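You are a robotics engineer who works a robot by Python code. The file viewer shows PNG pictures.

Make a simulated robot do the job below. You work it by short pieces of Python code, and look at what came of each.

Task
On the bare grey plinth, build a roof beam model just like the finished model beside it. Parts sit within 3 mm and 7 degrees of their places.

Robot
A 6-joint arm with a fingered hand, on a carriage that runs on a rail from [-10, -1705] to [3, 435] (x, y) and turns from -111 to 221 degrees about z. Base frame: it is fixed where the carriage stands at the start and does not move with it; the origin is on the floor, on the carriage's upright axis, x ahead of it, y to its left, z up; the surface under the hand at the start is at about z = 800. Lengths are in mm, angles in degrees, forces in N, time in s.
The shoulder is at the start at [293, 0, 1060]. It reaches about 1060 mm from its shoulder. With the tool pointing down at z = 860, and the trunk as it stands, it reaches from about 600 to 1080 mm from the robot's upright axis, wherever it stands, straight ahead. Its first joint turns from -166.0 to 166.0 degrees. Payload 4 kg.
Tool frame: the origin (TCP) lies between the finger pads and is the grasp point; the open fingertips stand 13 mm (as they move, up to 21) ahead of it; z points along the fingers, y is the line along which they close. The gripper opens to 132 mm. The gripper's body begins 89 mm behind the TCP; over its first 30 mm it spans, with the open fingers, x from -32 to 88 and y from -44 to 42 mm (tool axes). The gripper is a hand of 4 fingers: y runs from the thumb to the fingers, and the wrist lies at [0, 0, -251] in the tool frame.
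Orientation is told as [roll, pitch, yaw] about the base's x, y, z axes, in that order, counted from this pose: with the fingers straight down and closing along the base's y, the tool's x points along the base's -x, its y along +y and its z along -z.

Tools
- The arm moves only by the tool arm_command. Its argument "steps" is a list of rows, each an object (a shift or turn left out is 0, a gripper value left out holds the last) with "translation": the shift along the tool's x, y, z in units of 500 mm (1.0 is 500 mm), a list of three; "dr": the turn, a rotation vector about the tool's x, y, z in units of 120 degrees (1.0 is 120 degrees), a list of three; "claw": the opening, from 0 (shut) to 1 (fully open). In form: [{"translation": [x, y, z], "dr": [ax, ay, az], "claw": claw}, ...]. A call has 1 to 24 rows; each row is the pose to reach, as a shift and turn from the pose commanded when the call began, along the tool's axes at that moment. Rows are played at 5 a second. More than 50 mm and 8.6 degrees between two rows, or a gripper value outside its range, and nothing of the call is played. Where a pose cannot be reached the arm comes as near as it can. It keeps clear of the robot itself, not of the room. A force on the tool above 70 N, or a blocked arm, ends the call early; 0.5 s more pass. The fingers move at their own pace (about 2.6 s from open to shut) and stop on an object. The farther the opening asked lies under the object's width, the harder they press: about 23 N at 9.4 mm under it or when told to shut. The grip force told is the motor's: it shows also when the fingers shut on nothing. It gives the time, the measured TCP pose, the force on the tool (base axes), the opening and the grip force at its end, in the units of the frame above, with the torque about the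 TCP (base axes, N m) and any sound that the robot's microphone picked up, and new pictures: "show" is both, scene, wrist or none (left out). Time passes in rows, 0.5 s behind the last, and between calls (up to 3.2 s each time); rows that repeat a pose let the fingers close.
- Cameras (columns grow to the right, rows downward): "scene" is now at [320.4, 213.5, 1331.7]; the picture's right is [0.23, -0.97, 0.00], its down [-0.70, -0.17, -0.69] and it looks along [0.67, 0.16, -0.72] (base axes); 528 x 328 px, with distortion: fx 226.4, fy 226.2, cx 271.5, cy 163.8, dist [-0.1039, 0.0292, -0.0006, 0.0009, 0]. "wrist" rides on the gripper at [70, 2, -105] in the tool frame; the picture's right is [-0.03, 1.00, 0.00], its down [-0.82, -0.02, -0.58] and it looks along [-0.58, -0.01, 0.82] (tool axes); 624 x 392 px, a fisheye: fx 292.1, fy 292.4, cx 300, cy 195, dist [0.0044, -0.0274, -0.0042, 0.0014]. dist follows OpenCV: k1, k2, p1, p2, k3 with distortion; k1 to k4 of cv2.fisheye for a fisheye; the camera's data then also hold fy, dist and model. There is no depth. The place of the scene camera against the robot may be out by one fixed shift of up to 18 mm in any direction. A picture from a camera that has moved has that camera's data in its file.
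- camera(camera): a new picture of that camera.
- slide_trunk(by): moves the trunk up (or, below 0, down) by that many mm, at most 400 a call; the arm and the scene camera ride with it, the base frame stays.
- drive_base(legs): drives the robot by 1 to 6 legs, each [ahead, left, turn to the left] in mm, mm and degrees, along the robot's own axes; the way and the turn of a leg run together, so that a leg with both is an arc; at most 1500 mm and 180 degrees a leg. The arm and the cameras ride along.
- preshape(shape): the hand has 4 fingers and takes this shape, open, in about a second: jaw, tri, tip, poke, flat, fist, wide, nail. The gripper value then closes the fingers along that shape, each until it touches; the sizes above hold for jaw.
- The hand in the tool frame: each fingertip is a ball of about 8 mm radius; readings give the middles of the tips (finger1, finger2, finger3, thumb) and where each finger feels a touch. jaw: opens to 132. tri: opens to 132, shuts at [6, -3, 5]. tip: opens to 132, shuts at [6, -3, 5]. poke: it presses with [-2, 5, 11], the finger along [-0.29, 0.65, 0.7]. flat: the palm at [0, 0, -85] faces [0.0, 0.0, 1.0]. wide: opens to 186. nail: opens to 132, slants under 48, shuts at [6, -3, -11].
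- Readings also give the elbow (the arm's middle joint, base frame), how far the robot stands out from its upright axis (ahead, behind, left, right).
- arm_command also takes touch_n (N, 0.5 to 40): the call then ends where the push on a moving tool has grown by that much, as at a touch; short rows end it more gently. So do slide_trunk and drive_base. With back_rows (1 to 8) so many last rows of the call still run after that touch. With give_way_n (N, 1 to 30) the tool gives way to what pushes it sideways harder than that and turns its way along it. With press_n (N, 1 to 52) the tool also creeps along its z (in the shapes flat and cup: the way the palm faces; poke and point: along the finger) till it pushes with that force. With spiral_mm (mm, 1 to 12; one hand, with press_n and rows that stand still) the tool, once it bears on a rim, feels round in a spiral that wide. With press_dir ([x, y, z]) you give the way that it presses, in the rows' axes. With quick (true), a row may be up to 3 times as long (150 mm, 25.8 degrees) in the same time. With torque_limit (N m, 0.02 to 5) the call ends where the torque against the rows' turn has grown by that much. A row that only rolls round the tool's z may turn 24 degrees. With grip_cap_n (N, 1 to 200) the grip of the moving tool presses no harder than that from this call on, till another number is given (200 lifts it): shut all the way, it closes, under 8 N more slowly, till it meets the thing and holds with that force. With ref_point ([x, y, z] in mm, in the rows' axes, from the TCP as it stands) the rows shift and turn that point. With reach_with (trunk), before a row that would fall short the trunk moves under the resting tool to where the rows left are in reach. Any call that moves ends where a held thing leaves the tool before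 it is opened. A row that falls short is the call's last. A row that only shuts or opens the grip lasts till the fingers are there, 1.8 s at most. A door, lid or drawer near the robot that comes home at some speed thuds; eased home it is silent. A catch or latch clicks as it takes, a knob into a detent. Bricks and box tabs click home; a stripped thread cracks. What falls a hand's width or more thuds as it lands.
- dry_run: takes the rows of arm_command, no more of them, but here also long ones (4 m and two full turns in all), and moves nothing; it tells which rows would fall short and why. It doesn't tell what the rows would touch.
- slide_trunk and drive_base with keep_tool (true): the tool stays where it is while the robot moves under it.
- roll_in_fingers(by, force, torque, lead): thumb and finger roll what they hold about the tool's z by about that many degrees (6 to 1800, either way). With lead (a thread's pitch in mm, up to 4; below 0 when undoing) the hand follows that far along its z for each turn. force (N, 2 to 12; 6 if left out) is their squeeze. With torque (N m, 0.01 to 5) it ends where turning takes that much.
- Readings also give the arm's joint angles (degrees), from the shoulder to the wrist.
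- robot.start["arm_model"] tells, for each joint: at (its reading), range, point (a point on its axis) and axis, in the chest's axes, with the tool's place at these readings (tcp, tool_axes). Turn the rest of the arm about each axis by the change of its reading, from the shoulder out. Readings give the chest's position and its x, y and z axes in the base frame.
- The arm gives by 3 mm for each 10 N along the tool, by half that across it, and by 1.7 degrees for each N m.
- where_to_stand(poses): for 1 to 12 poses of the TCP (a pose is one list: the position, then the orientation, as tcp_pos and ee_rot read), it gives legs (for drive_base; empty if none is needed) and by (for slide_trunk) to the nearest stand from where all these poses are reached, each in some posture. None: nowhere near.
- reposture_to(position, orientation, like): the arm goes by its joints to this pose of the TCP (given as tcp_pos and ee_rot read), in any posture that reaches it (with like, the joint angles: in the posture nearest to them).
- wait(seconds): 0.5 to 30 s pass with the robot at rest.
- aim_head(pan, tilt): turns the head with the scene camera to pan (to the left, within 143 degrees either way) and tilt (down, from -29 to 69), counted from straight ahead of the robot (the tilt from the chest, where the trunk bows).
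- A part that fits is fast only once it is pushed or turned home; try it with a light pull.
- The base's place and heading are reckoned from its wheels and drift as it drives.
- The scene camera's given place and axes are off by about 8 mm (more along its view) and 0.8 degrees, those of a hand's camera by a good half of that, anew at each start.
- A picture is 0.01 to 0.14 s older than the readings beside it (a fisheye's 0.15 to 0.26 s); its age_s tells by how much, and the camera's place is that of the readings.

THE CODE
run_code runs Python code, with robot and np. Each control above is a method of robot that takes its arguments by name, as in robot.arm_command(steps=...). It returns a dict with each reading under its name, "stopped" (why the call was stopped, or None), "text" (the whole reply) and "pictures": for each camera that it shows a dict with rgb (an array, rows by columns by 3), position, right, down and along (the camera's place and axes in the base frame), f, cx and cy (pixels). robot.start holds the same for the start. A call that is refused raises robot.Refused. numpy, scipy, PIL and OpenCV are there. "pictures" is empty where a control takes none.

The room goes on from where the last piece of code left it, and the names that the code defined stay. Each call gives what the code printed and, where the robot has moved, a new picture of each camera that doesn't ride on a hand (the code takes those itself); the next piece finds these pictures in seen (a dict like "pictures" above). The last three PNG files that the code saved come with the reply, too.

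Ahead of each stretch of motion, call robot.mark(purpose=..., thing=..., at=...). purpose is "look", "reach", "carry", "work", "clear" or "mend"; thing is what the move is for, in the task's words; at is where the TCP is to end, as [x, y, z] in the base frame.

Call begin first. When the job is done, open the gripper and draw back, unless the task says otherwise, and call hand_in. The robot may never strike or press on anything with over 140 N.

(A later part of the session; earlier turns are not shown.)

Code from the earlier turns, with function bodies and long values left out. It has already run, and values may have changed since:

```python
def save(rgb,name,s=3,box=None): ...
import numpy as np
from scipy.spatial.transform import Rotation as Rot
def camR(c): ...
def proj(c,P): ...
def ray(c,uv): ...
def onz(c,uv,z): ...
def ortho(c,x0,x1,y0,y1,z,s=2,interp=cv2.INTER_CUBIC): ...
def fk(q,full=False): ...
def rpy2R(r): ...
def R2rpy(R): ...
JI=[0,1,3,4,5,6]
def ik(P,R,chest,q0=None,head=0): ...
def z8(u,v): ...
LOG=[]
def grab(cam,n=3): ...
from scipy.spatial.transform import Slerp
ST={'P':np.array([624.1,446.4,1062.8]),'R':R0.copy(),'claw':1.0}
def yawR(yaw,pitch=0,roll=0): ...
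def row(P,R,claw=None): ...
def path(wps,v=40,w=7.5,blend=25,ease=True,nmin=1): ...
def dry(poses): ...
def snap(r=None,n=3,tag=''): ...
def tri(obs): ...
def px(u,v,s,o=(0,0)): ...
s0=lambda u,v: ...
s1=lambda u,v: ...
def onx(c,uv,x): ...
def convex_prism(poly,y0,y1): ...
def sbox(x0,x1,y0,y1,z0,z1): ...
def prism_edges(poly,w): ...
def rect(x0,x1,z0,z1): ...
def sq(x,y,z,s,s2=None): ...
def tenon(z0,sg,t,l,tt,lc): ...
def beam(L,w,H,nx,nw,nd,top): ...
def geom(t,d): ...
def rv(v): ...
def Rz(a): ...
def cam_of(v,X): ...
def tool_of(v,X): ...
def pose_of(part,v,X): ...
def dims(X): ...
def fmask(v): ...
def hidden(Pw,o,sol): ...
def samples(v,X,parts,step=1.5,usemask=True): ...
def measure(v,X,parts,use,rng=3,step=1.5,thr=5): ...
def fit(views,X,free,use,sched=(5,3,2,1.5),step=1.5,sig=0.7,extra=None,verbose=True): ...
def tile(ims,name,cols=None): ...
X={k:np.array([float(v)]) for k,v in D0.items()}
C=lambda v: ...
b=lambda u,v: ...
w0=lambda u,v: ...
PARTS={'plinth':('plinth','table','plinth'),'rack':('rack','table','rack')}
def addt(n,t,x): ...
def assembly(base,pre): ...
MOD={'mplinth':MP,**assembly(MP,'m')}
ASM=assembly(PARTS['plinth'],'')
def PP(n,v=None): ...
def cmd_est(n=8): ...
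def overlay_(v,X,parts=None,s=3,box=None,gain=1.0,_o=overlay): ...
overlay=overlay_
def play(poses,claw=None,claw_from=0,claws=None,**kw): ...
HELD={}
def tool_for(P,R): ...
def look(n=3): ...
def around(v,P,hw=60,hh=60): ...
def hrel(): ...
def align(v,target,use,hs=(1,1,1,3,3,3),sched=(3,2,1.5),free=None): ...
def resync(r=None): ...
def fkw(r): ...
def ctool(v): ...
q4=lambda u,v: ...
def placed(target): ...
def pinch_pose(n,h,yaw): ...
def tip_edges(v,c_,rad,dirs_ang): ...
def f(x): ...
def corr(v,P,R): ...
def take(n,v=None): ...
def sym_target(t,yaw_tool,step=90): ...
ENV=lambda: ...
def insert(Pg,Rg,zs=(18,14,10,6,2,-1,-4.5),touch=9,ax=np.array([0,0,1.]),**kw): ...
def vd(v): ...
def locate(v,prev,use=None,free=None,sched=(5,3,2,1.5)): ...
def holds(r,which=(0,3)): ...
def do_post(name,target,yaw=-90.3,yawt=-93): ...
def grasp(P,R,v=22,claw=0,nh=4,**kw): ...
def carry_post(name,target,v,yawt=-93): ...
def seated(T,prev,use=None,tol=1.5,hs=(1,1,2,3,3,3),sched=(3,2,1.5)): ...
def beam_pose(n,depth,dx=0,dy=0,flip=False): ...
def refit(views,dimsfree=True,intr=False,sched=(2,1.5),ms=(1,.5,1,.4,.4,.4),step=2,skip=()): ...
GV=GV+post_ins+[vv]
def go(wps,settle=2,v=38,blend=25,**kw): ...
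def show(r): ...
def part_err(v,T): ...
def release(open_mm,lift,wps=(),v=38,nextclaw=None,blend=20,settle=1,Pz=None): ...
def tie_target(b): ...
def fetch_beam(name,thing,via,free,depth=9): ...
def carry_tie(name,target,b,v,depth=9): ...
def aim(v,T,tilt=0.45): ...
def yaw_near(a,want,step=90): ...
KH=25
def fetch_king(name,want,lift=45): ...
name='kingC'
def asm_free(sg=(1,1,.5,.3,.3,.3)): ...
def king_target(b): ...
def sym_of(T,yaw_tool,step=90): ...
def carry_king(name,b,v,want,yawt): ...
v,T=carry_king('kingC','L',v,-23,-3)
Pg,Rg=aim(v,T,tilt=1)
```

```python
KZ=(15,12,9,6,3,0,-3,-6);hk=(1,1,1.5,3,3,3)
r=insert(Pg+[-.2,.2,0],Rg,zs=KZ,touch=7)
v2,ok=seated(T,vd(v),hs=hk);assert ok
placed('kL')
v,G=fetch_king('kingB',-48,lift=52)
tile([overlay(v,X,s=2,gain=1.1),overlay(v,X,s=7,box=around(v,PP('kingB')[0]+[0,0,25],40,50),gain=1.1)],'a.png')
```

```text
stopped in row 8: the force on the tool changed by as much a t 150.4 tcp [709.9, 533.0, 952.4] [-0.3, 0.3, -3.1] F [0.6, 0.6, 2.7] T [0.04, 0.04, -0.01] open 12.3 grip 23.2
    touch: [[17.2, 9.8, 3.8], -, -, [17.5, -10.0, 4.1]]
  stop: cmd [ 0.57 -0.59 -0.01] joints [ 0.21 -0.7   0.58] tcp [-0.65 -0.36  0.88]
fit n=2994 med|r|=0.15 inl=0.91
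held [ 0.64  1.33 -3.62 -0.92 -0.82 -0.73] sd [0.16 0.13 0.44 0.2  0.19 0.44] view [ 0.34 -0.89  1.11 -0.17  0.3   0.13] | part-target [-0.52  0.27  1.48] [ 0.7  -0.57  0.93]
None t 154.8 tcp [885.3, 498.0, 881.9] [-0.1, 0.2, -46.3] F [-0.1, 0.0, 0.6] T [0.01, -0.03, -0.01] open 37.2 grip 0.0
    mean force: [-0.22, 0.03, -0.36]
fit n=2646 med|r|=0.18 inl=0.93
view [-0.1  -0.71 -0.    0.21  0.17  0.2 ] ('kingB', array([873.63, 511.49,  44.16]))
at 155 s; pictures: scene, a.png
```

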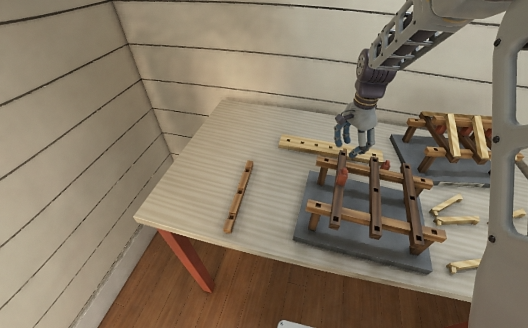

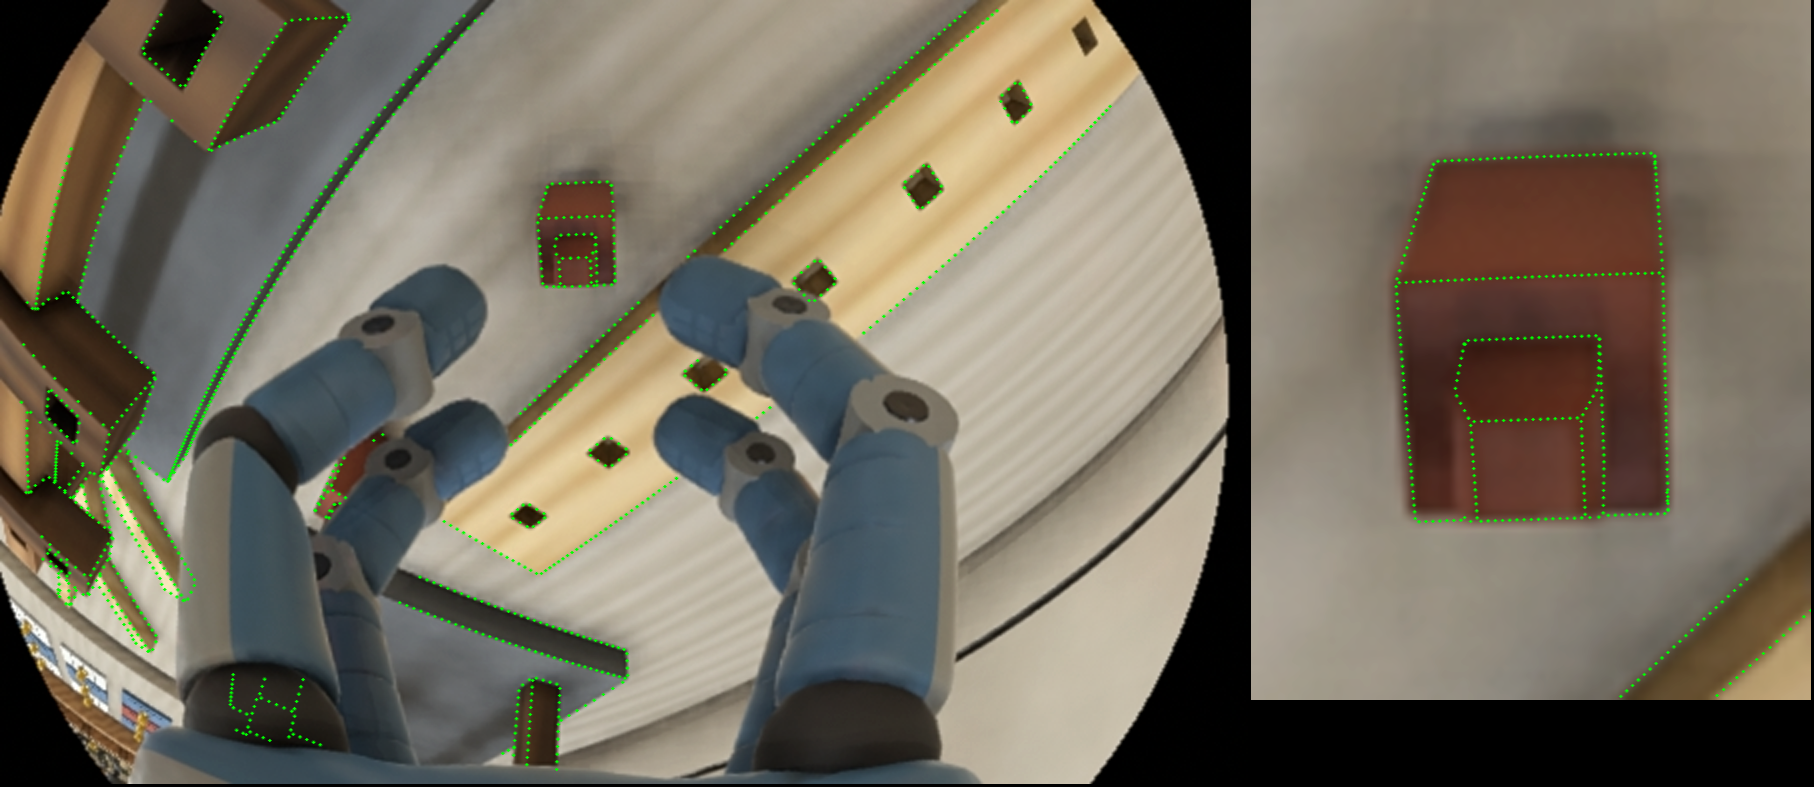

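```python
v,T=carry_king('kingB','M',v,-48,-3);Pg,Rg=aim(v,T,tilt=1)
SD=fit([v],X,{'kL':(0,[1,1,2,1.5,1.5,2])},{'kL'},sched=(2,1.5));print('kL',X['kL'],SD['kL'],X['tLv'])
tile([overlay(v,X,s=8,box=around(v,PP('kL')[0]+[0,0,22],60,45),gain=1.3)],'b.png')
```

```text
None t 158.1 tcp [886.4, 499.3, 843.6] [-0.3, -0.1, -45.9] F [0.0, 0.9, 0.0] T [-0.02, -0.01, 0.0] open 9.6 grip 20.4
    mean force: [0.28, 0.09, -0.01]
    touch: [[17.7, 10.0, 5.0], -, -, [17.4, -9.9, 5.0]]
None t 161.2 tcp [706.7, 449.6, 971.8] [-0.2, -0.2, -3.0] F [0.0, 0.2, 0.1] T [-0.02, 0.02, -0.02] open 11.0 grip 23.3
    mean force: [-0.04, 0.26, -0.53]
    touch: [[17.4, 11.2, 3.7], -, -, [18.1, -8.6, 3.8]]
fit n=3455 med|r|=0.21 inl=0.85
held [ 0.45  1.3  -2.24  0.76 -0.71  0.37] sd [0.16 0.14 0.44 0.2  0.2  0.44] view [ 0.67 -0.32  0.53 -0.13 -0.22  0.18] | part-target [ 0.39  0.89 18.69] [-0.92 -0.89 -0.19]
fit n=3402 med|r|=0.18 inl=0.89
held [ 0.45  1.31 -2.36  0.84 -0.79  0.27] sd [0.17 0.15 0.49 0.22 0.23 0.5 ] view [ 0.94  0.35  0.66 -0.18 -0.16  0.12] | part-target [ 0.63  1.56 18.97] [-1.06 -0.9  -0.14]
err [ 0.8   0.94 19.01] [-1.06 -0.9  -0.12]
fit n=240 med|r|=0.19 inl=0.86
kL [-0.34 -0.17  0.2   0.2   0.29 -0.1 ] [0.17 0.29 0.5  0.3  0.25 0.39] [-0.18  0.31 -0.02 -0.06  0.09 -0.07]
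at 161 s; pictures: scene, a.png, b.png
```

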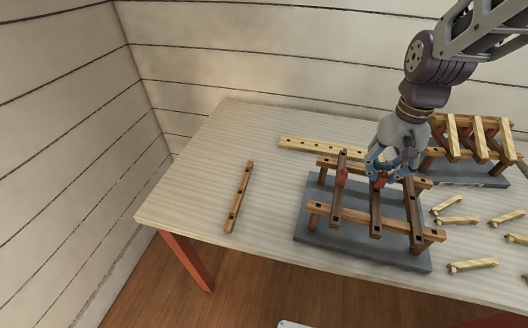

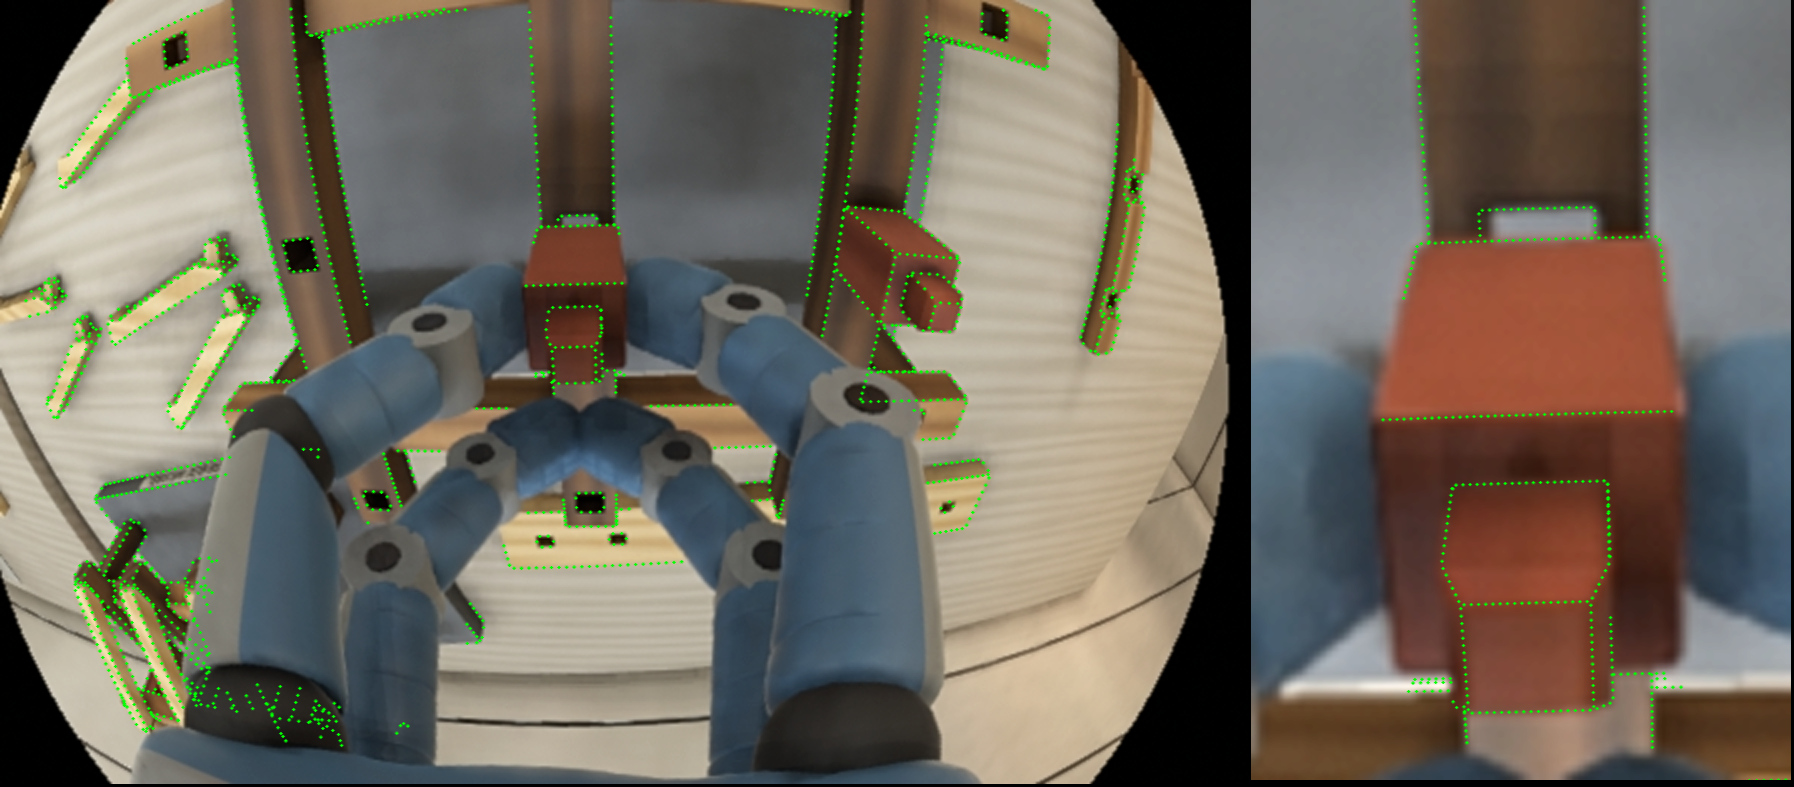

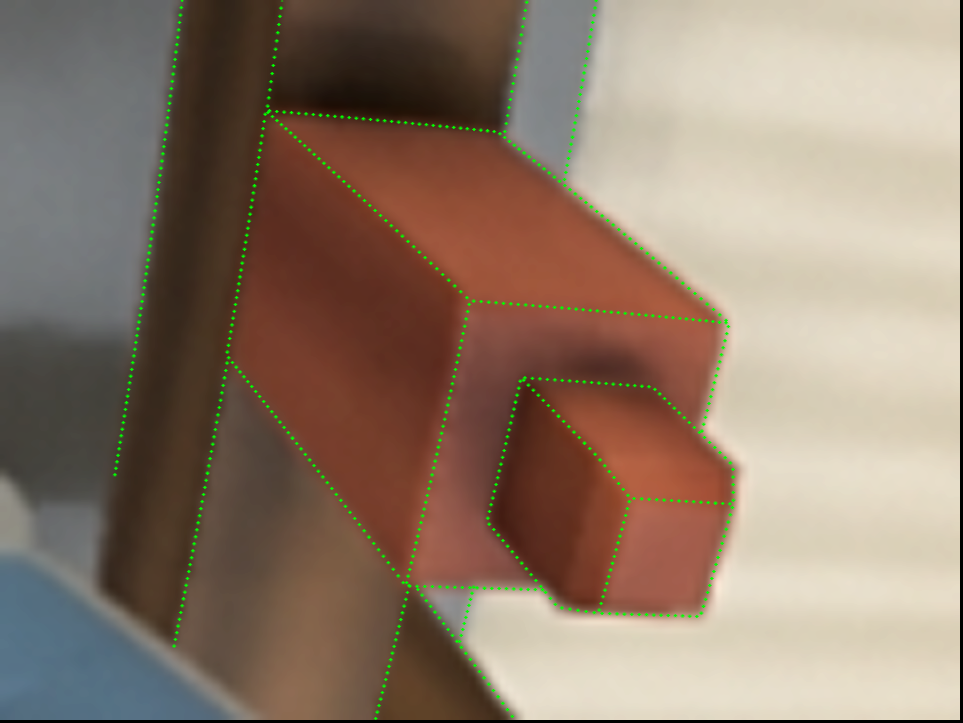

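```python
Pg,Rg=aim(v,T,tilt=1.5)
r=insert(Pg+[.1,.4,0],Rg,zs=KZ,touch=7)
v2,ok=seated(T,vd(v),hs=hk,tol=2);assert ok
placed('kM')
v,G=fetch_king('kingA',0,lift=52);assert abs(X['kingA'][2])<8
tile([overlay(v,X,s=2,gain=1.1),overlay(v,X,s=7,box=around(v,PP('kingA')[0]+[0,0,25],40,50),gain=1.1)],'a.png')
```

```text
err [ 0.8   0.94 19.01] [-1.06 -0.9  -0.12]
stopped in row 8: the force on the tool changed by as much a t 163.4 tcp [706.2, 447.4, 952.7] [-0.2, -0.1, -3.0] F [0.1, -0.1, 1.7] T [0.02, 0.09, 0.02] open 11.1 grip 23.1
    touch: [[18.2, 10.6, 3.4], -, -, [17.9, -9.2, 4.0]]
  stop: cmd [0.48 0.07 0.63] joints [ 0.92 -0.35  1.58] tcp [ 0.23 -0.86  0.85]
fit n=3350 med|r|=0.16 inl=0.90
held [ 0.51  1.43 -2.1   0.15 -0.14  0.4 ] sd [0.17 0.15 0.48 0.22 0.21 0.52] view [ 0.98 -0.14  1.17 -0.17 -0.03 -0.09] | part-target [0.03 0.11 0.91] [-0.32 -0.16 -0.35]
None t 167.7 tcp [892.8, 374.7, 880.8] [-0.2, 0.1, 2.2] F [-0.4, 0.7, 0.7] T [0.01, -0.02, -0.01] open 35.4 grip 0.1
    mean force: [-0.34, 0.02, -0.09]
fit n=2093 med|r|=0.15 inl=0.91
view [ 0.43 -0.57 -0.31 -0.17  0.08  0.2 ] ('kingA', array([873.  , 374.49,   1.64]))
at 168 s; pictures: scene, a.png
```

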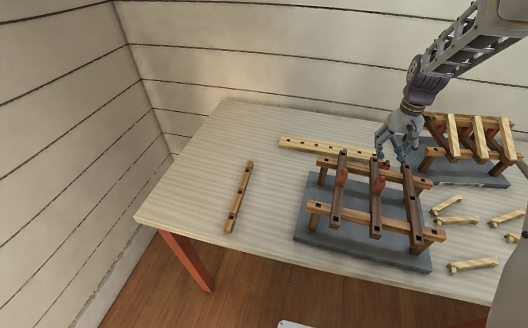

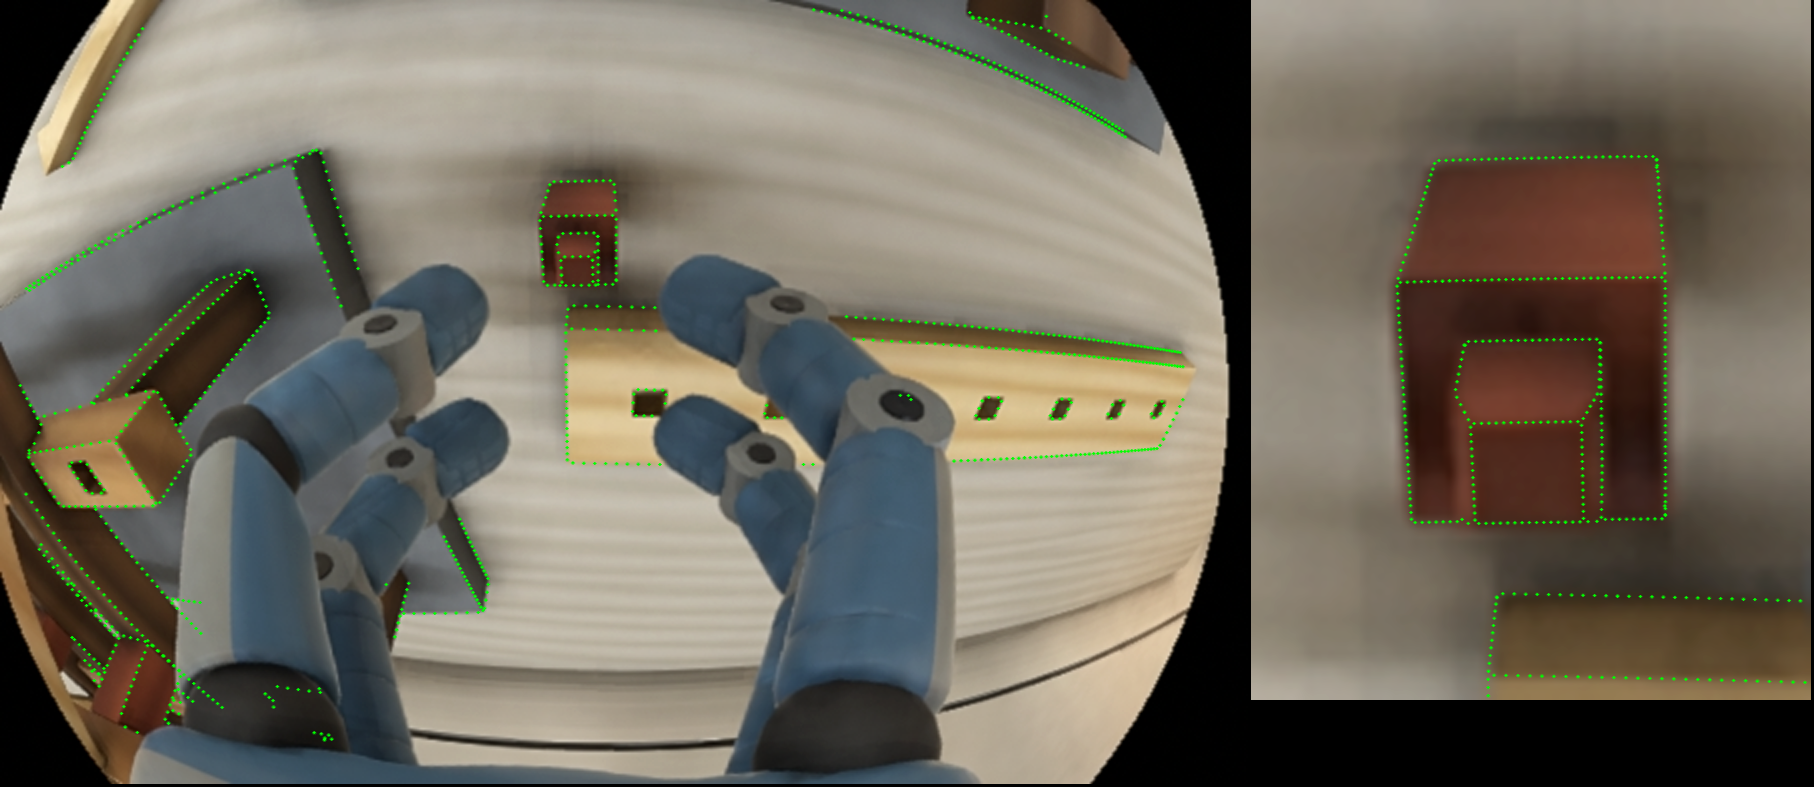

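```python
KH=26
v,T=carry_king('kingA','R',v,0,-3);Pg,Rg=aim(v,T,tilt=1.5)
SD=fit([v],X,{k:(0,[1,1,2,1.5,1.5,2]) for k in('kL','kM')},{'kL','kM'},sched=(2,1.5));print('kL',X['kL'],'kM',X['kM'],SD['kM'])
```

```text
None t 170.8 tcp [892.1, 375.5, 842.7] [-0.3, 0.0, 1.8] F [0.4, 0.4, 0.7] T [-0.02, 0.01, 0.0] open 11.0 grip 23.4
    mean force: [-0.14, -0.02, 0.07]
    touch: [[17.8, 8.6, 5.1], -, -, [17.9, -10.9, 3.7]]
None t 174.2 tcp [703.7, 362.4, 971.9] [-0.1, 0.3, -2.9] F [0.3, -1.1, -0.5] T [0.01, -0.01, -0.02] open 11.1 grip 23.1
    mean force: [-0.05, -0.38, -0.25]
    touch: [[17.6, 9.0, 5.0], -, -, [17.5, -11.4, 4.0]]
fit n=3893 med|r|=0.18 inl=0.87
held [ 0.52  0.4  -1.06 -0.72 -0.09 -0.17] sd [0.17 0.16 0.4  0.22 0.21 0.4 ] view [ 0.33 -0.73  0.67 -0.16  0.34  0.21] | part-target [-0.36 -0.45 17.84] [0.55 0.21 0.38]
fit n=3897 med|r|=0.16 inl=0.91
held [ 0.47  0.33 -1.11 -0.65 -0.19 -0.07] sd [0.17 0.17 0.44 0.24 0.2  0.45] view [ 0.27 -0.89  0.5  -0.15  0.32  0.22] | part-target [-0.36 -0.69 17.71] [0.49 0.09 0.29]
err [ 0.33 -0.54 17.59] [0.49 0.09 0.21]
fit n=423 med|r|=0.18 inl=0.88
kL [-0.43 -0.07  0.06  1.47 -0.1  -0.07] kM [-0.1  -0.06  0.43  0.14  0.08 -0.55] [0.17 0.27 0.52 0.3  0.24 0.44]
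at 174 s; pictures: scene, a.png
```

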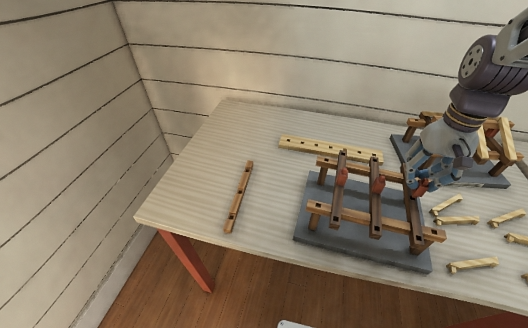

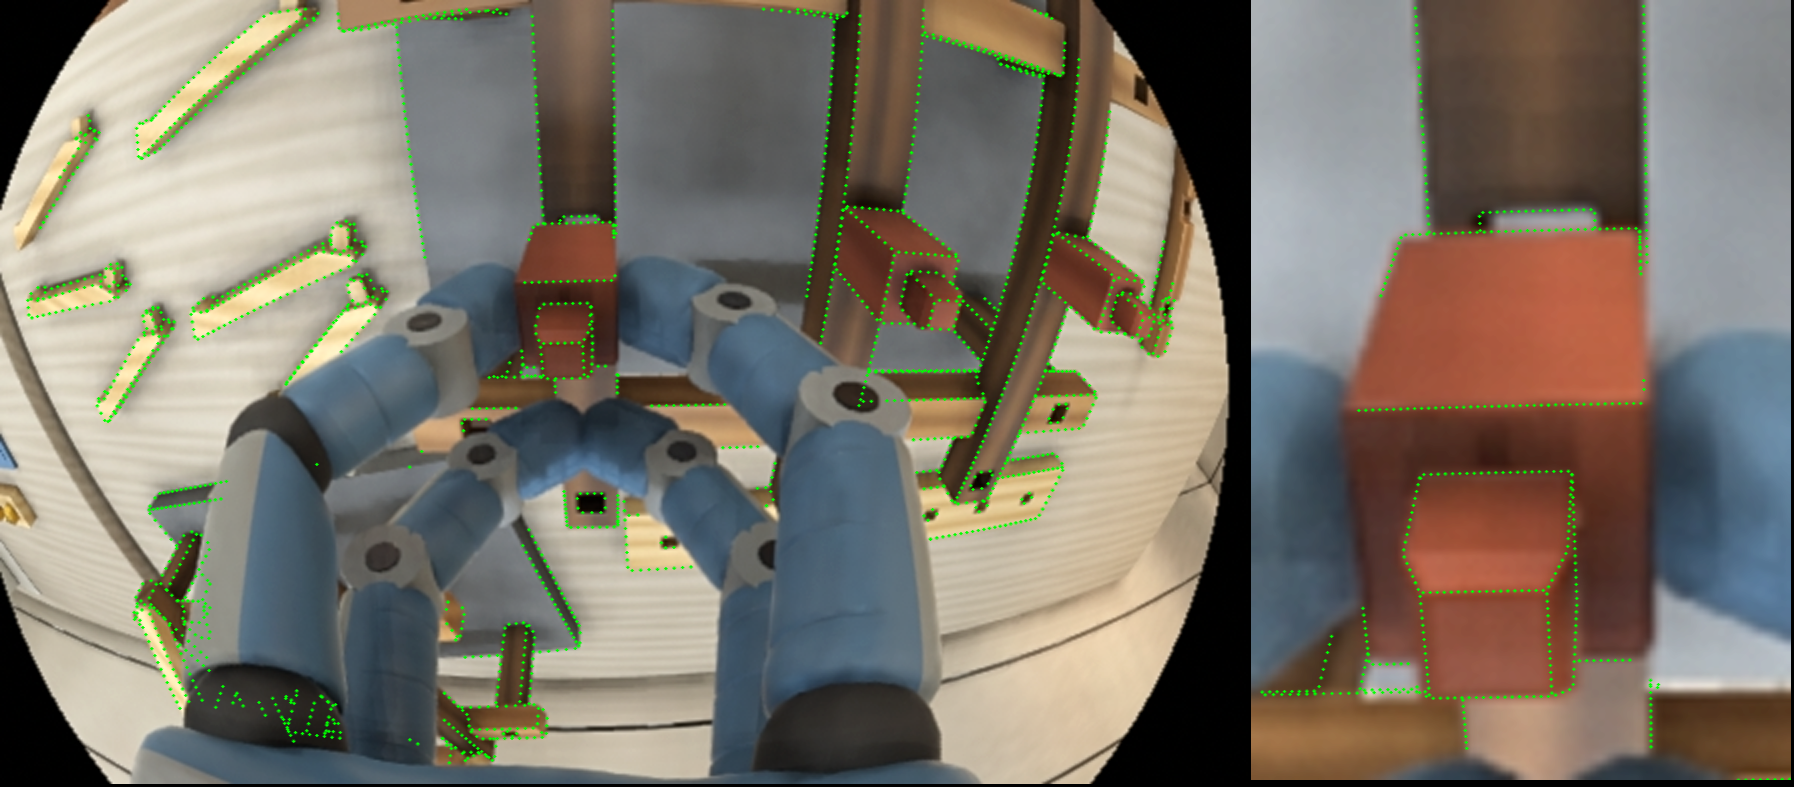

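```python
r=insert(Pg+[-.2,0,0],Rg,zs=KZ,touch=7)
v2,ok=seated(T,vd(v),hs=hk,tol=2);assert ok
placed('kR')
Pg_,Rg_=beam_pose('ridge',9)
robot.mark(purpose='reach',thing='ridge beam',at=Pg_.tolist())
r=release(36,[0,0,58],[(np.array([692,640,1005.]),Rg_),(Pg_+[0,-15,85],Rg_),(Pg_+[0,0,35],Rg_)],settle=1)
v=look();locate(v,np.zeros(6),free={'ridge':(None,[1,1,.5])});GV.append(v);v['vs']=[1,1,1,.2,.2,.3];vd(v)[2]=0
r=grasp(*corr(v,*beam_pose('ridge',9)));assert holds(r,(0,1,2,3))
take('ridge',v);X[HELD['k']][:]=[0,.5,-1,0,0,0]
def ridge_target():
    pts=np.array([king_target(b)[0] for b in 'RML']);c=pts.mean(0);dv=pts[2]-pts[0];print('kings',pts-c)
    return np.r_[c[:2],PP('g')[0][2]],Rz(np.degrees(np.arctan2(dv[1],dv[0]))-180)
T=ridge_target();Pg,Rg=tool_for(*T);print(Pg,R2rpy(Rg))
robot.mark(purpose='carry',thing='ridge beam',at=Pg.tolist())
P0=ST['P'].copy();zc=Pg[2]+48
r=go([(P0+[0,0,70],ST['R']),(np.r_[P0[:2]+[0,-50],zc],yawR(-20)),(np.r_[Pg[:2],zc],Rg),(Pg+[0,0,17],Rg)],blend=18)
hs=(1,1,1.5,.3,2,2)
v=look();align(v,T,ENV(),hs=hs,sched=(5,3));align(v,T,ENV(),hs=hs,sched=(2,1.5),free=asm_free());GV.append(v);v['vs']=[1,1,1,.2,.2,.3]
T=ridge_target();Pg,Rg=aim(v,T)
tile([overlay(v,X,s=2.5,gain=1.1)],'a.png')
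```

```text
stopped in row 8: the force on the tool changed by as much a t 176.4 tcp [703.3, 365.0, 954.5] [-0.1, 0.0, -3.5] F [0.4, -1.2, 1.9] T [0.0, 0.03, -0.04] open 11.3 grip 23.2
    touch: [[18.1, 9.5, 4.6], -, -, [18.7, -10.0, 3.4]]
  stop: cmd [ 0.18 -0.65 -0.23] joints [ 0.98 -0.03 -0.38] tcp [ 1.18 -0.17  0.24]
fit n=3801 med|r|=0.16 inl=0.91
held [ 0.91  0.57 -2.4  -0.35 -0.08  0.05] sd [0.17 0.16 0.45 0.23 0.21 0.54] view [ 0.93 -0.58  0.48 -0.04 -0.06 -0.04] | part-target [0.25 0.71 0.92] [ 0.3  -0.16 -0.38]
None t 181.7 tcp [686.7, 793.8, 850.2] [-0.4, 0.1, 3.1] F [0.1, 0.4, 0.1] T [0.01, 0.0, -0.01] open 35.8 grip 0.0
fit n=1325 med|r|=0.18 inl=0.87
view [ 0.22  0.1  -0.37 -0.34  0.14  0.12] ('ridge', array([685.73, 793.58,   3.23]))
None t 184.5 tcp [685.3, 792.6, 813.5] [0.3, -0.2, 3.1] F [0.3, -0.2, -0.2] T [0.0, 0.03, -0.01] open 15.8 grip 22.7
    mean force: [-0.39, 0.06, 0.05]
    touch: [[19.4, 10.0, 4.3], [-17.9, 10.4, 4.7], [-18.7, -9.4, 3.2], [17.8, -8.8, 3.8]]
kings [[ -4.62 -84.6    0.11]
 [  0.11  -0.1   -0.02]
 [  4.52  84.69  -0.09]]
[688.13 450.21 973.52] [  0.     0.   -93.09]
None t 188.6 tcp [688.6, 449.0, 988.9] [-0.2, 0.1, -92.9] F [0.4, 0.4, -0.3] T [0.0, -0.04, 0.01] open 15.9 grip 22.5
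    mean force: [0.16, -0.08, -0.93]
    touch: [[18.9, 11.1, 4.2], [-18.9, 11.4, 4.7], [-19.3, -8.9, 4.0], [17.8, -8.3, 4.0]]
fit n=4188 med|r|=0.24 inl=0.88
held [-0.89  1.67 -1.4   0.19  0.07  1.19] sd [0.04 0.07 0.08 0.23 0.06 0.02] view [ 0.84  0.88 -0.59  0.12  0.31  0.13] | part-target [ 1.89 -0.04 16.79] [ 0.19  0.49 -1.06]
fit n=4132 med|r|=0.18 inl=0.91
held [-0.86  1.66 -1.62  0.29  0.15  1.2 ] sd [0.04 0.08 0.09 0.25 0.07 0.02] view [ 0.61  0.01 -0.95  0.15  0.24  0.2 ] | part-target [ 1.66 -0.87 16.66] [ 0.32  0.52 -1.  ]
kings [[ -4.53 -84.2    0.1 ]
 [  0.01  -0.26  -0.14]
 [  4.52  84.47   0.04]]
err [ 1.73 -0.2  16.66] [ 0.32  0.52 -1.02]
at 189 s; pictures: scene, a.png
```

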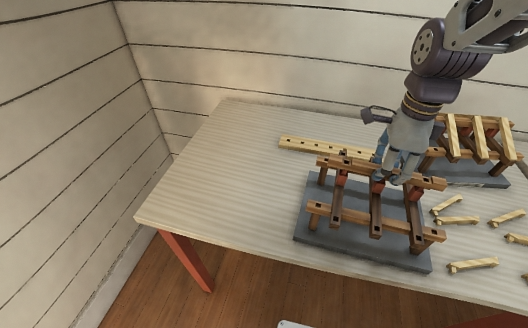

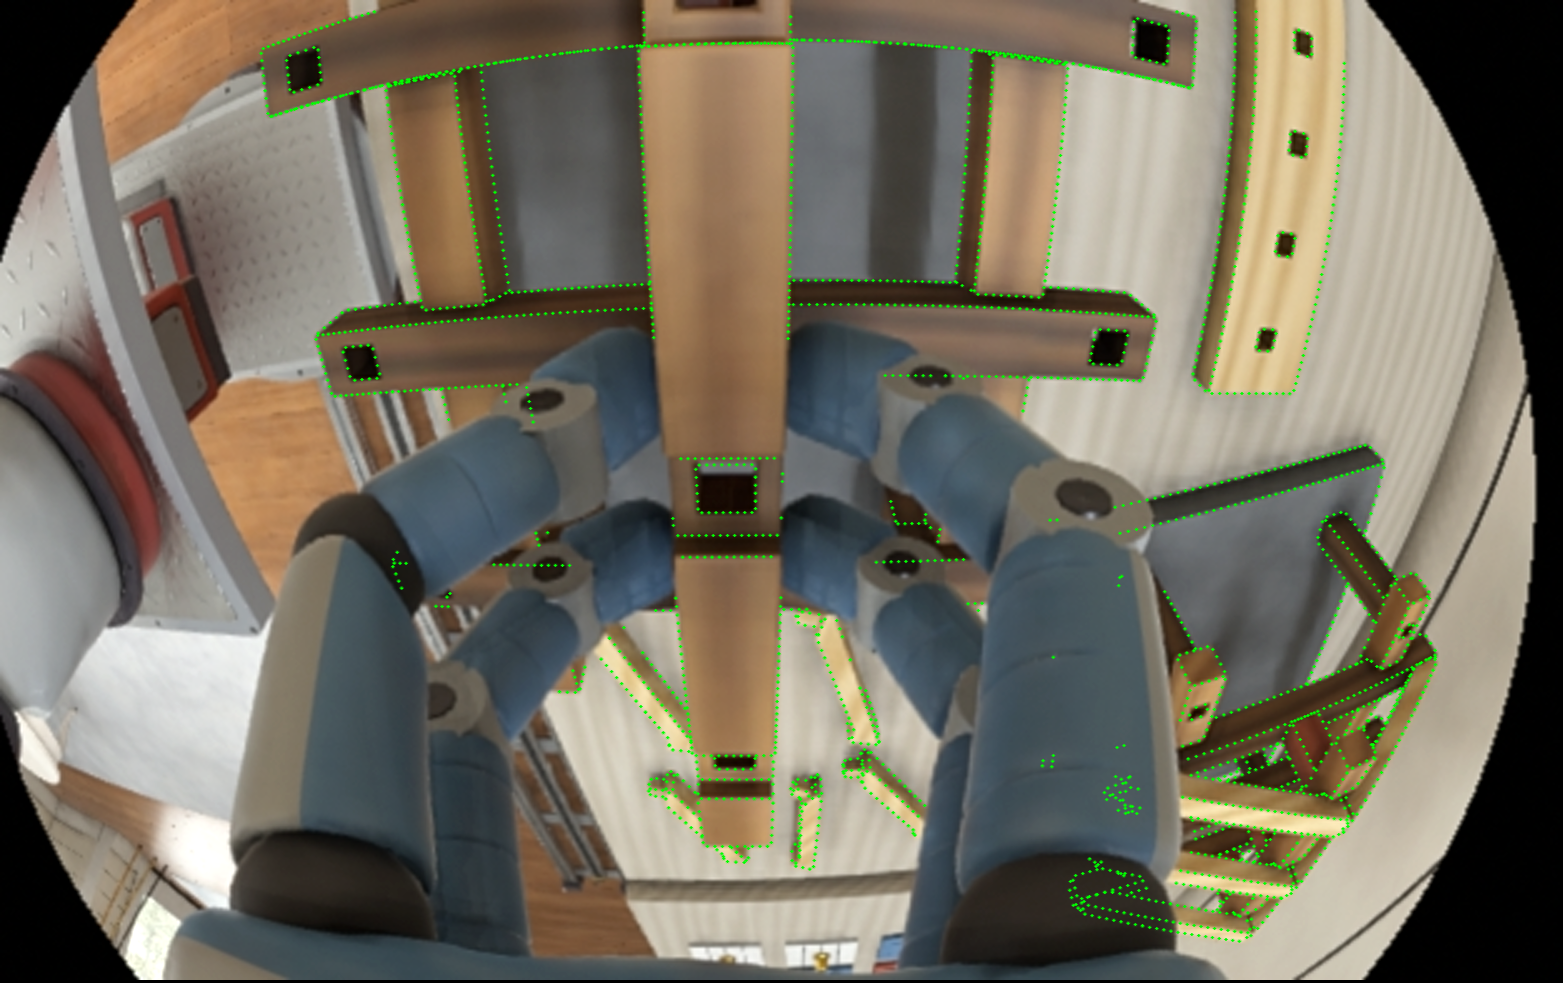

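```python
Pg,Rg=aim(v,T,tilt=.8)
r=play([(Pg+[0,0,16],Rg),(Pg+[0,0,15],Rg),(Pg+[0,0,14.5],Rg),(Pg+[0,0,14.5],Rg)]);show(r)
v1=v;v=look();vd(v)[:]=vd(v1);align(v,T,ENV(),hs=(.3,.3,.3,.3,.5,.5),sched=(3,2,1.5));Pg,Rg=aim(v,T,tilt=.8)
e,a=part_err(v,T);assert np.abs(e[:2]).max()<1.5 and abs(a[2])<.5
Pg[:2]+=.3*e[:2]
r=insert(Pg,Rg,zs=(13.5,11,8,5,2,-1,-4,-7),touch=10)
v2,ok=seated(T,vd(v),hs=hs);print(ok)
```

```text
err [ 1.73 -0.2  16.66] [ 0.32  0.52 -1.02]
None t 189.5 tcp [685.8, 451.6, 987.9] [-0.2, 0.1, -92.1] F [-0.8, -0.1, 0.6] T [0.01, 0.0, -0.05] open 15.9 grip 23.1
    touch: [[19.5, 10.7, 4.6], [-18.0, 10.9, 4.7], [-19.2, -9.1, 5.0], [17.6, -9.0, 4.1]]
fit n=3957 med|r|=0.19 inl=0.92
held [-0.87  1.64 -1.57  0.34  0.14  1.2 ] sd [0.04 0.07 0.09 0.24 0.07 0.02] view [ 0.52  0.65 -0.09  0.09  0.21 -0.04] | part-target [-0.09  0.61 15.3 ] [ 0.25  0.54 -0.23]
err [-0.09  0.61 15.3 ] [ 0.25  0.54 -0.23]
stopped in row 8: the force on the tool changed by as much a t 191.8 tcp [687.6, 449.3, 973.2] [-0.2, 0.0, -92.1] F [0.4, 0.1, 1.0] T [-0.05, 0.02, 0.01] open 15.9 grip 22.9
    touch: [[18.7, 10.6, 3.6], [-18.1, 11.3, 4.9], [-19.4, -9.5, 4.6], [17.8, -9.3, 5.8]]
  stop: cmd [ 0.36 -0.25 -0.8 ] joints [ 1.46 -0.44 -0.12] tcp [ 1.16 -0.65  0.15]
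fit n=4328 med|r|=0.17 inl=0.93
held [-0.9   1.3  -1.56  0.24 -0.08  1.06] sd [0.04 0.08 0.08 0.24 0.07 0.02] view [ 0.91  0.14  0.63  0.08  0.22 -0.25] | part-target [ 0.01 -0.35 -0.09] [ 0.02  0.46 -0.08]
True
at 192 s; pictures: scene
```

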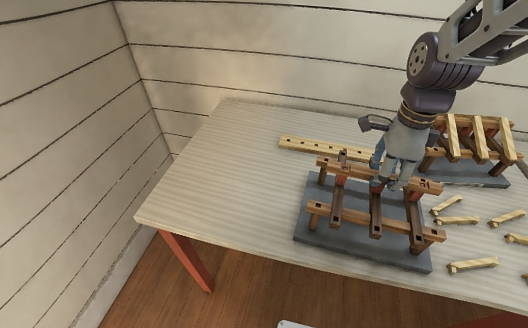

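```python
placed('g');d=dims(X)
poly=np.array([(-d['fa'],0),(d['fb'],0),(d['fc'],d['fh']),(d['fd'],d['fh']),(d['fd'],d['ft']),(-d['fa'],d['ff'])])
x_,z_=poly.T;cr=x_*np.roll(z_,-1)-np.roll(x_,-1)*z_;A_=cr.sum()/2;cm=np.array([((x_+np.roll(x_,-1))*cr).sum(),((z_+np.roll(z_,-1))*cr).sum()])/(6*A_)
Vt=9.8*9.8*12.5;cm=(cm*A_*d['fw']+np.array([0,-6.3])*Vt)/(A_*d['fw']+Vt)
SL=np.degrees(np.arctan2(d['fh'],d['fc']-d['fb']));U_=np.array([np.cos(np.radians(SL)),0,np.sin(np.radians(SL))]);N_=np.array([-U_[2],0,U_[0]]);W_=np.array([0,-1.,0]);B_=np.array([d['fb'],0,0])
UC=(np.array([cm[0],0,cm[1]])-B_)@U_;TH=(np.array([d['fd'],0,d['ft']])-B_)@N_,(np.array([-d['fa'],0,d['ff']])-B_)@N_;print('slope',SL,'uc',UC,'depth',TH)
def side_grip(a=30,u=84,w=2.0):
    a=np.radians(a);z=np.sin(a)*U_-np.cos(a)*W_;x=-np.cos(a)*U_-np.sin(a)*W_;R=np.stack([x,np.cross(z,x),z],1)
    return B_+u*U_+6.5*N_+w*W_-R@np.array([18,0,4.5]),R
def top_grip(u=None,n=7.0):
    z=-N_;x=-U_;R=np.stack([x,np.cross(z,x),z],1);return B_+(UC if u is None else u)*U_+n*N_-R@np.array([0,0,4.5]),R
def comp(A,B): return A[0]+A[1]@B[0],A[1]@B[1]
def rest_pose(yend=12.8):
    P,R=PP('plF');yaw=np.degrees(np.arctan2(R[1,0],R[0,0]))-90;Rr=Rz(yaw)@rv([0,SL,0])
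    return P+R@np.array([-d['plL']/2+yend,0,d['plH']])-Rr@(B_+UC*U_),Rr
def hand_spheres(yt):
    S=[]
    for sx in(18,-18):
        for sy in(1,-1):
            J=[np.array([sx,sy*yt,5.]),np.array([sx,sy*(yt+15),-13.]),np.array([sx,sy*np.interp(yt,[6.5,17,26],[37,43,49]),-44.]),np.array([sx,sy*30,-92.])]
            for (a,b),r_ in zip(zip(J,J[1:]),(8,9,10.5)):
                for s in np.linspace(0,1,6):S.append(np.r_[a+s*(b-a),r_])
    for x in(-23,0,23):
        for y in(-34,-11,11,34):
            for z in(-101,-126):S.append([x,y,z,13])
    for x in (60,76):
        for z in(-103,-120):S.append([x,7,z,16])
    S+=[[0,0,-160,38],[0,0,-200,52],[0,0,-251,70]]
    return np.array(S,float)
def clearance(P,R,yt,parts,pts=None):
    S=hand_spheres(yt) if pts is None else pts;C=P+S[:,:3]@R.T;best=(float((C[:,2]-X['zt'][0]-S[:,3]).min()),'table')
    for n,pt in parts.items():
        Pp,Rp=pose_of(pt,None,X);q=(C-Pp)@Rp
        for N,D in GEO[pt[0]][1]:
            s=q@N.T-D;dist=np.where(s.max(1)>0,np.linalg.norm(np.maximum(s,0),axis=1) if len(D)==6 else s.max(1),s.max(1))-S[:,3]
            if dist.min()<best[0]:best=(float(dist.min()),n)
    return round(best[0],1),best[1]
GEO={t:geom(t,d) for t in('plinth','rack','post','king','plate','tie','ridge','rafter')}
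CH=np.array([295.4,397.6,1059.5-140]);FULL={**PARTS,**MOD}
def chk(name,P,R,yt,parts,q0=None):
    q,e,m=ik(P,R,CH,q0);print(name,P.round(),R2rpy(R).round(),'q',q[JI].round(),'e%.1f'%e,'margin %.0f'%m,clearance(P,R,yt,parts));return q
for n in 'ABCDEF': q=chk('pick'+n,*comp(PP('raf'+n),side_grip()),24,{k:p_ for k,p_ in FULL.items() if k!='raf'+n})
ALL={**FULL,**{k:ASM[k] for k in('rFL','rFM','rBL','rBM','rBR')}}
chk('rest',*comp(rest_pose(),side_grip()),24,ALL,[40,30,0,120,-80,95,-60]);chk('regrip',*comp(rest_pose(),top_grip()),24,ALL)
for k in('rFL','rFM','rFR','rBL','rBM','rBR'): chk(k,*comp(PP(k),top_grip()),24,{n:p_ for n,p_ in ALL.items() if n!=k},[0,0,0,120,0,60,-90 if k[1]=='F' else 90])
```

```text
slope 30.75582886190175 uc 48.55469028319109 depth (np.float64(12.46658621893586), np.float64(13.940276905827293))
pickA [814. 157. 825.] [  0. -30. -52.] q [ 18.  21. 119. -48.  22. -13.] e0.0 margin 28 (3.0, 'table')
pickB [744. 133. 825.] [  0. -30. -76.] q [ 19.  19. 122. -51.  32.  10.] e0.0 margin 25 (3.0, 'table')
pickC [799. -15. 825.] [  0. -30. -60.] q [ 35.  28. 105. -35.  22. -35.] e0.0 margin 42 (3.0, 'table')
pickD [704. -57. 825.] [  0. -30. -93.] q [ 39.  28. 107. -44.  35.  -1.] e0.0 margin 40 (3.0, 'table')
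pickE [625. 134. 825.] [  0. -30. -71.] q [ 27.   6. 141. -64.  23.  13.] e0.0 margin 6 (3.0, 'table')
pickF [642. -40. 825.] [  0. -30. -69.] q [ 47.  18. 122. -45.  15. -26.] e0.0 margin 25 (3.0, 'table')
rest [654. 299. 922.] [ 90.   0. -33.] q [  54.   29.  135.   69.   96. -165.] e0.0 margin 7 (12.7, 'plF')
regrip [606. 316. 927.] [ 0.  0. -3.] q [  15.   -8.  130.    0.   58. -102.] e0.0 margin 17 (2.3, 'plF')
rFL [634. 538. 960.] [  0. -31.  -3.] q [-35. -17. 138. -31.  38. -31.] e0.0 margin 9 (17.1, 'tL')
rFM [630. 453. 960.] [  0. -31.  -3.] q [-17. -23. 143. -19.  33. -57.] e0.0 margin 4 (17.4, 'tM')
rFR [625. 368. 960.] [  0. -31.  -3.] q [  6. -26. 144.   3.  31. -96.] e0.0 margin 3 (17.5, 'tR')
rBL [752. 532. 960.] [  0. -31. 177.] q [-12.  28.  83.   8.  98. 104.] e0.0 margin 17 (17.4, 'tL')
rBM [747. 447. 960.] [  0. -31. 177.] q [-4. 26. 87.  4. 98. 97.] e0.0 margin 17 (17.6, 'tM')
rBR [743. 362. 960.] [  0. -31. 177.] q [ 4. 25. 88. -1. 98. 89.] e0.0 margin 17 (17.5, 'tR')
at 192 s; pictures: none, as the robot has not moved
```

```python
CH=np.array([295.4,397.6,1059.5-180])
def trace(name,start,wps,q0,parts,yt=24,held=None,chest=None,**kw):
    sv=dict(ST);ST['P'],ST['R']=np.array(start[0],float),start[1];ps=path(wps,**kw);ST.update(sv)
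    q=np.array(q0,float);Q=[];cl=[];ch=[]
    for P,R in [start]+ps:
        q,e,m=ik(P,R,CH if chest is None else chest,q);Q.append(np.r_[q[JI],e,m]);cl.append(clearance(np.array(P,float),R,yt,parts))
        if held is not None:
            Ph,Rh=comp((np.array(P,float),R),held);ch.append(clearance(Ph,Rh,0,parts,RS))
    Q=np.array(Q);print(name,'rows',len(ps),'end',Q[-1,:6].round(),'min|q6| %.0f'%np.abs(Q[:,4]).min(),'maxstep',np.abs(np.diff(Q[:,:6],axis=0)).max(0).round(),'err %.1f margin %.0f'%(Q[:,6].max(),Q[:,7].min()),'hand',min(cl),'held',min(ch[2:-2]) if ch else '');return q,ps
RS=np.array([np.r_[B_+u*U_+6.5*N_+w*W_,7] for u in range(-10,112,10) for w in(-2.5,2.5)]+[[0,0,-8,6]])
def inv(A): return -A[1].T@A[0],A[1].T
UP=np.array([0,0,1.])
def wps_rest(G,Q_):
    return [(G[0]+45*UP,G[1]),(np.r_[(G[0][:2]+Q_[0][:2])/2-[0,25],930],Slerp([0,1],Rot.from_matrix([G[1],Q_[1]]))(.45).as_matrix()),(Q_[0]+[0,-12,35],Q_[1]),(Q_[0]+8*UP,Q_[1])]
def wps_regrip(Q_,G2):
    back=Q_[0]-32*Q_[1][:,2]
    return [(back,Q_[1]),(back+[0,0,45],Slerp([0,1],Rot.from_matrix([Q_[1],G2[1]]))(.2).as_matrix()),(G2[0]+[0,-5,55],G2[1]),(G2[0]+32*UP,G2[1])]
ALL={**FULL,**{k:ASM[k] for k in('rFL','rFM','rBL','rBM','rBR')}}
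Q_=comp(rest_pose(),side_grip());G2=comp(rest_pose(),top_grip())
for n in 'ABCDEF':
    G=comp(PP('raf'+n),side_grip());pp={k:p_ for k,p_ in ALL.items() if k!='raf'+n};q=ik(*G,CH)[0]
    q,ps=trace('to rest '+n,G,wps_rest(G,Q_),q,pp,12,inv(side_grip()),blend=18)
X['rest']=np.r_[rest_pose()[0],0,0,0];RESTP=('plinth','table','plinth')
X['rest']=np.zeros(6)
q2,ps=trace('regrip',Q_,wps_regrip(Q_,G2),q,ALL,24,blend=15)
Pr,Rr=rest_pose();C=Pr+RS[:,:3]@Rr.T
print('hand to resting rafter',[round(float(np.min(np.linalg.norm((P+hand_spheres(26)[:,:3]@R.T)[:,None]-C[None],axis=2)-hand_spheres(26)[:,3:4]-7))) for P,R in ps])
```

```text
to rest A rows 17 end [  54.   22.  135.   70.   98. -158.] min|q6| 26 maxstep [ 4.  3.  2. 20.  8. 21.] err 0.0 margin 12 hand (3.0, 'table') held (21.1, 'g')
to rest B rows 19 end [  54.   22.  135.   70.   98. -158.] min|q6| 30 maxstep [ 4.  4.  2. 17.  7. 19.] err 0.0 margin 12 hand (3.0, 'table') held (20.9, 'g')
to rest C rows 18 end [  54.   22.  135.   70.   98. -158.] min|q6| 27 maxstep [ 3.  3.  2. 16.  6. 16.] err 0.0 margin 12 hand (3.0, 'table') held (25.0, 'g')
to rest D rows 20 end [  54.   22.  135.   70.   98. -158.] min|q6| 35 maxstep [ 3.  4.  3. 14.  6. 15.] err 0.0 margin 12 hand (3.0, 'table') held (25.3, 'g')
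to rest E rows 18 end [  54.   22.  135.   70.   98. -158.] min|q6| 27 maxstep [ 5.  4.  2. 20.  7. 22.] err 0.0 margin 9 hand (3.0, 'table') held (22.0, 'g')
to rest F rows 18 end [  54.   22.  135.   70.   98. -158.] min|q6| 20 maxstep [ 2.  3.  2. 19.  7. 19.] err 0.0 margin 12 hand (3.0, 'table') held (26.6, 'g')
regrip rows 16 end [  15.  -12.  122.    0.   70. -102.] min|q6| 70 maxstep [6. 5. 3. 7. 3. 6.] err 0.0 margin 12 hand (9.1, 'plF') held 
hand to resting rafter [14, 19, 17, 24, 26, 27, 29, 30, 32, 34, 36, 39, 42, 43, 34, 25]
at 192 s; pictures: none, as the robot has not moved
```

```python
G=comp(PP('rafE'),side_grip())
wp=[(np.array([672,330,1040.]),yawR(-85,-10)),(G[0]+[0,0,180+42],G[1])]
q,ps=trace('out',(ST['P']+[0,0,45],ST['R']),wp,LOG[-1]['joint angles'],FULL,26,chest=np.array([295.4,397.6,1059.5]))
robot.mark(purpose='reach',thing='rafter',at=G[0].tolist())
r=release(36,[0,0,50],wp,nextclaw=30,settle=0)
z0=r['chest position'][2]
r=robot.slide_trunk(by=-180);LOG.append(r);show(r);print(r['chest position'],z0,r['joint angles'])
Pe=resync(r)[0];print(Pe-ST['P']);ST['P']=ST['P']+[0,0,-180]
v=look();locate(v,np.zeros(6),sched=(5,3,2,1.5))
tile([overlay(v,X,s=2.5,gain=1.)],'a.png')
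```

```text
out rows 10 end [ 27.  -3. 135. -41.  33. -13.] min|q6| 33 maxstep [5. 1. 2. 6. 4. 3.] err 0.0 margin 12 hand (28.3, 'g') held 
None t 196.2 tcp [625.0, 134.0, 1047.2] [0.0, -30.1, -71.3] F [-0.6, 0.3, 0.4] T [-0.01, 0.03, 0.03] open 29.9 grip 0.0
None t 198.9 tcp [624.5, 132.6, 867.3] [0.0, -30.1, -71.3] F [-0.1, -0.5, -0.2] T [0.02, -0.02, -0.03] open 29.9 grip 0.0
[321.3, 397.8, 883.2] 1058.9 [28.7, -6.0, 0.0, 138.5, -41.3, 31.0, -14.5]
[   0.63    0.07 -179.99]
fit n=2268 med|r|=0.25 inl=0.84
view [-0.27  0.54  0.51 -0.27 -0.18 -0.01]
at 199 s; pictures: scene, a.png
```

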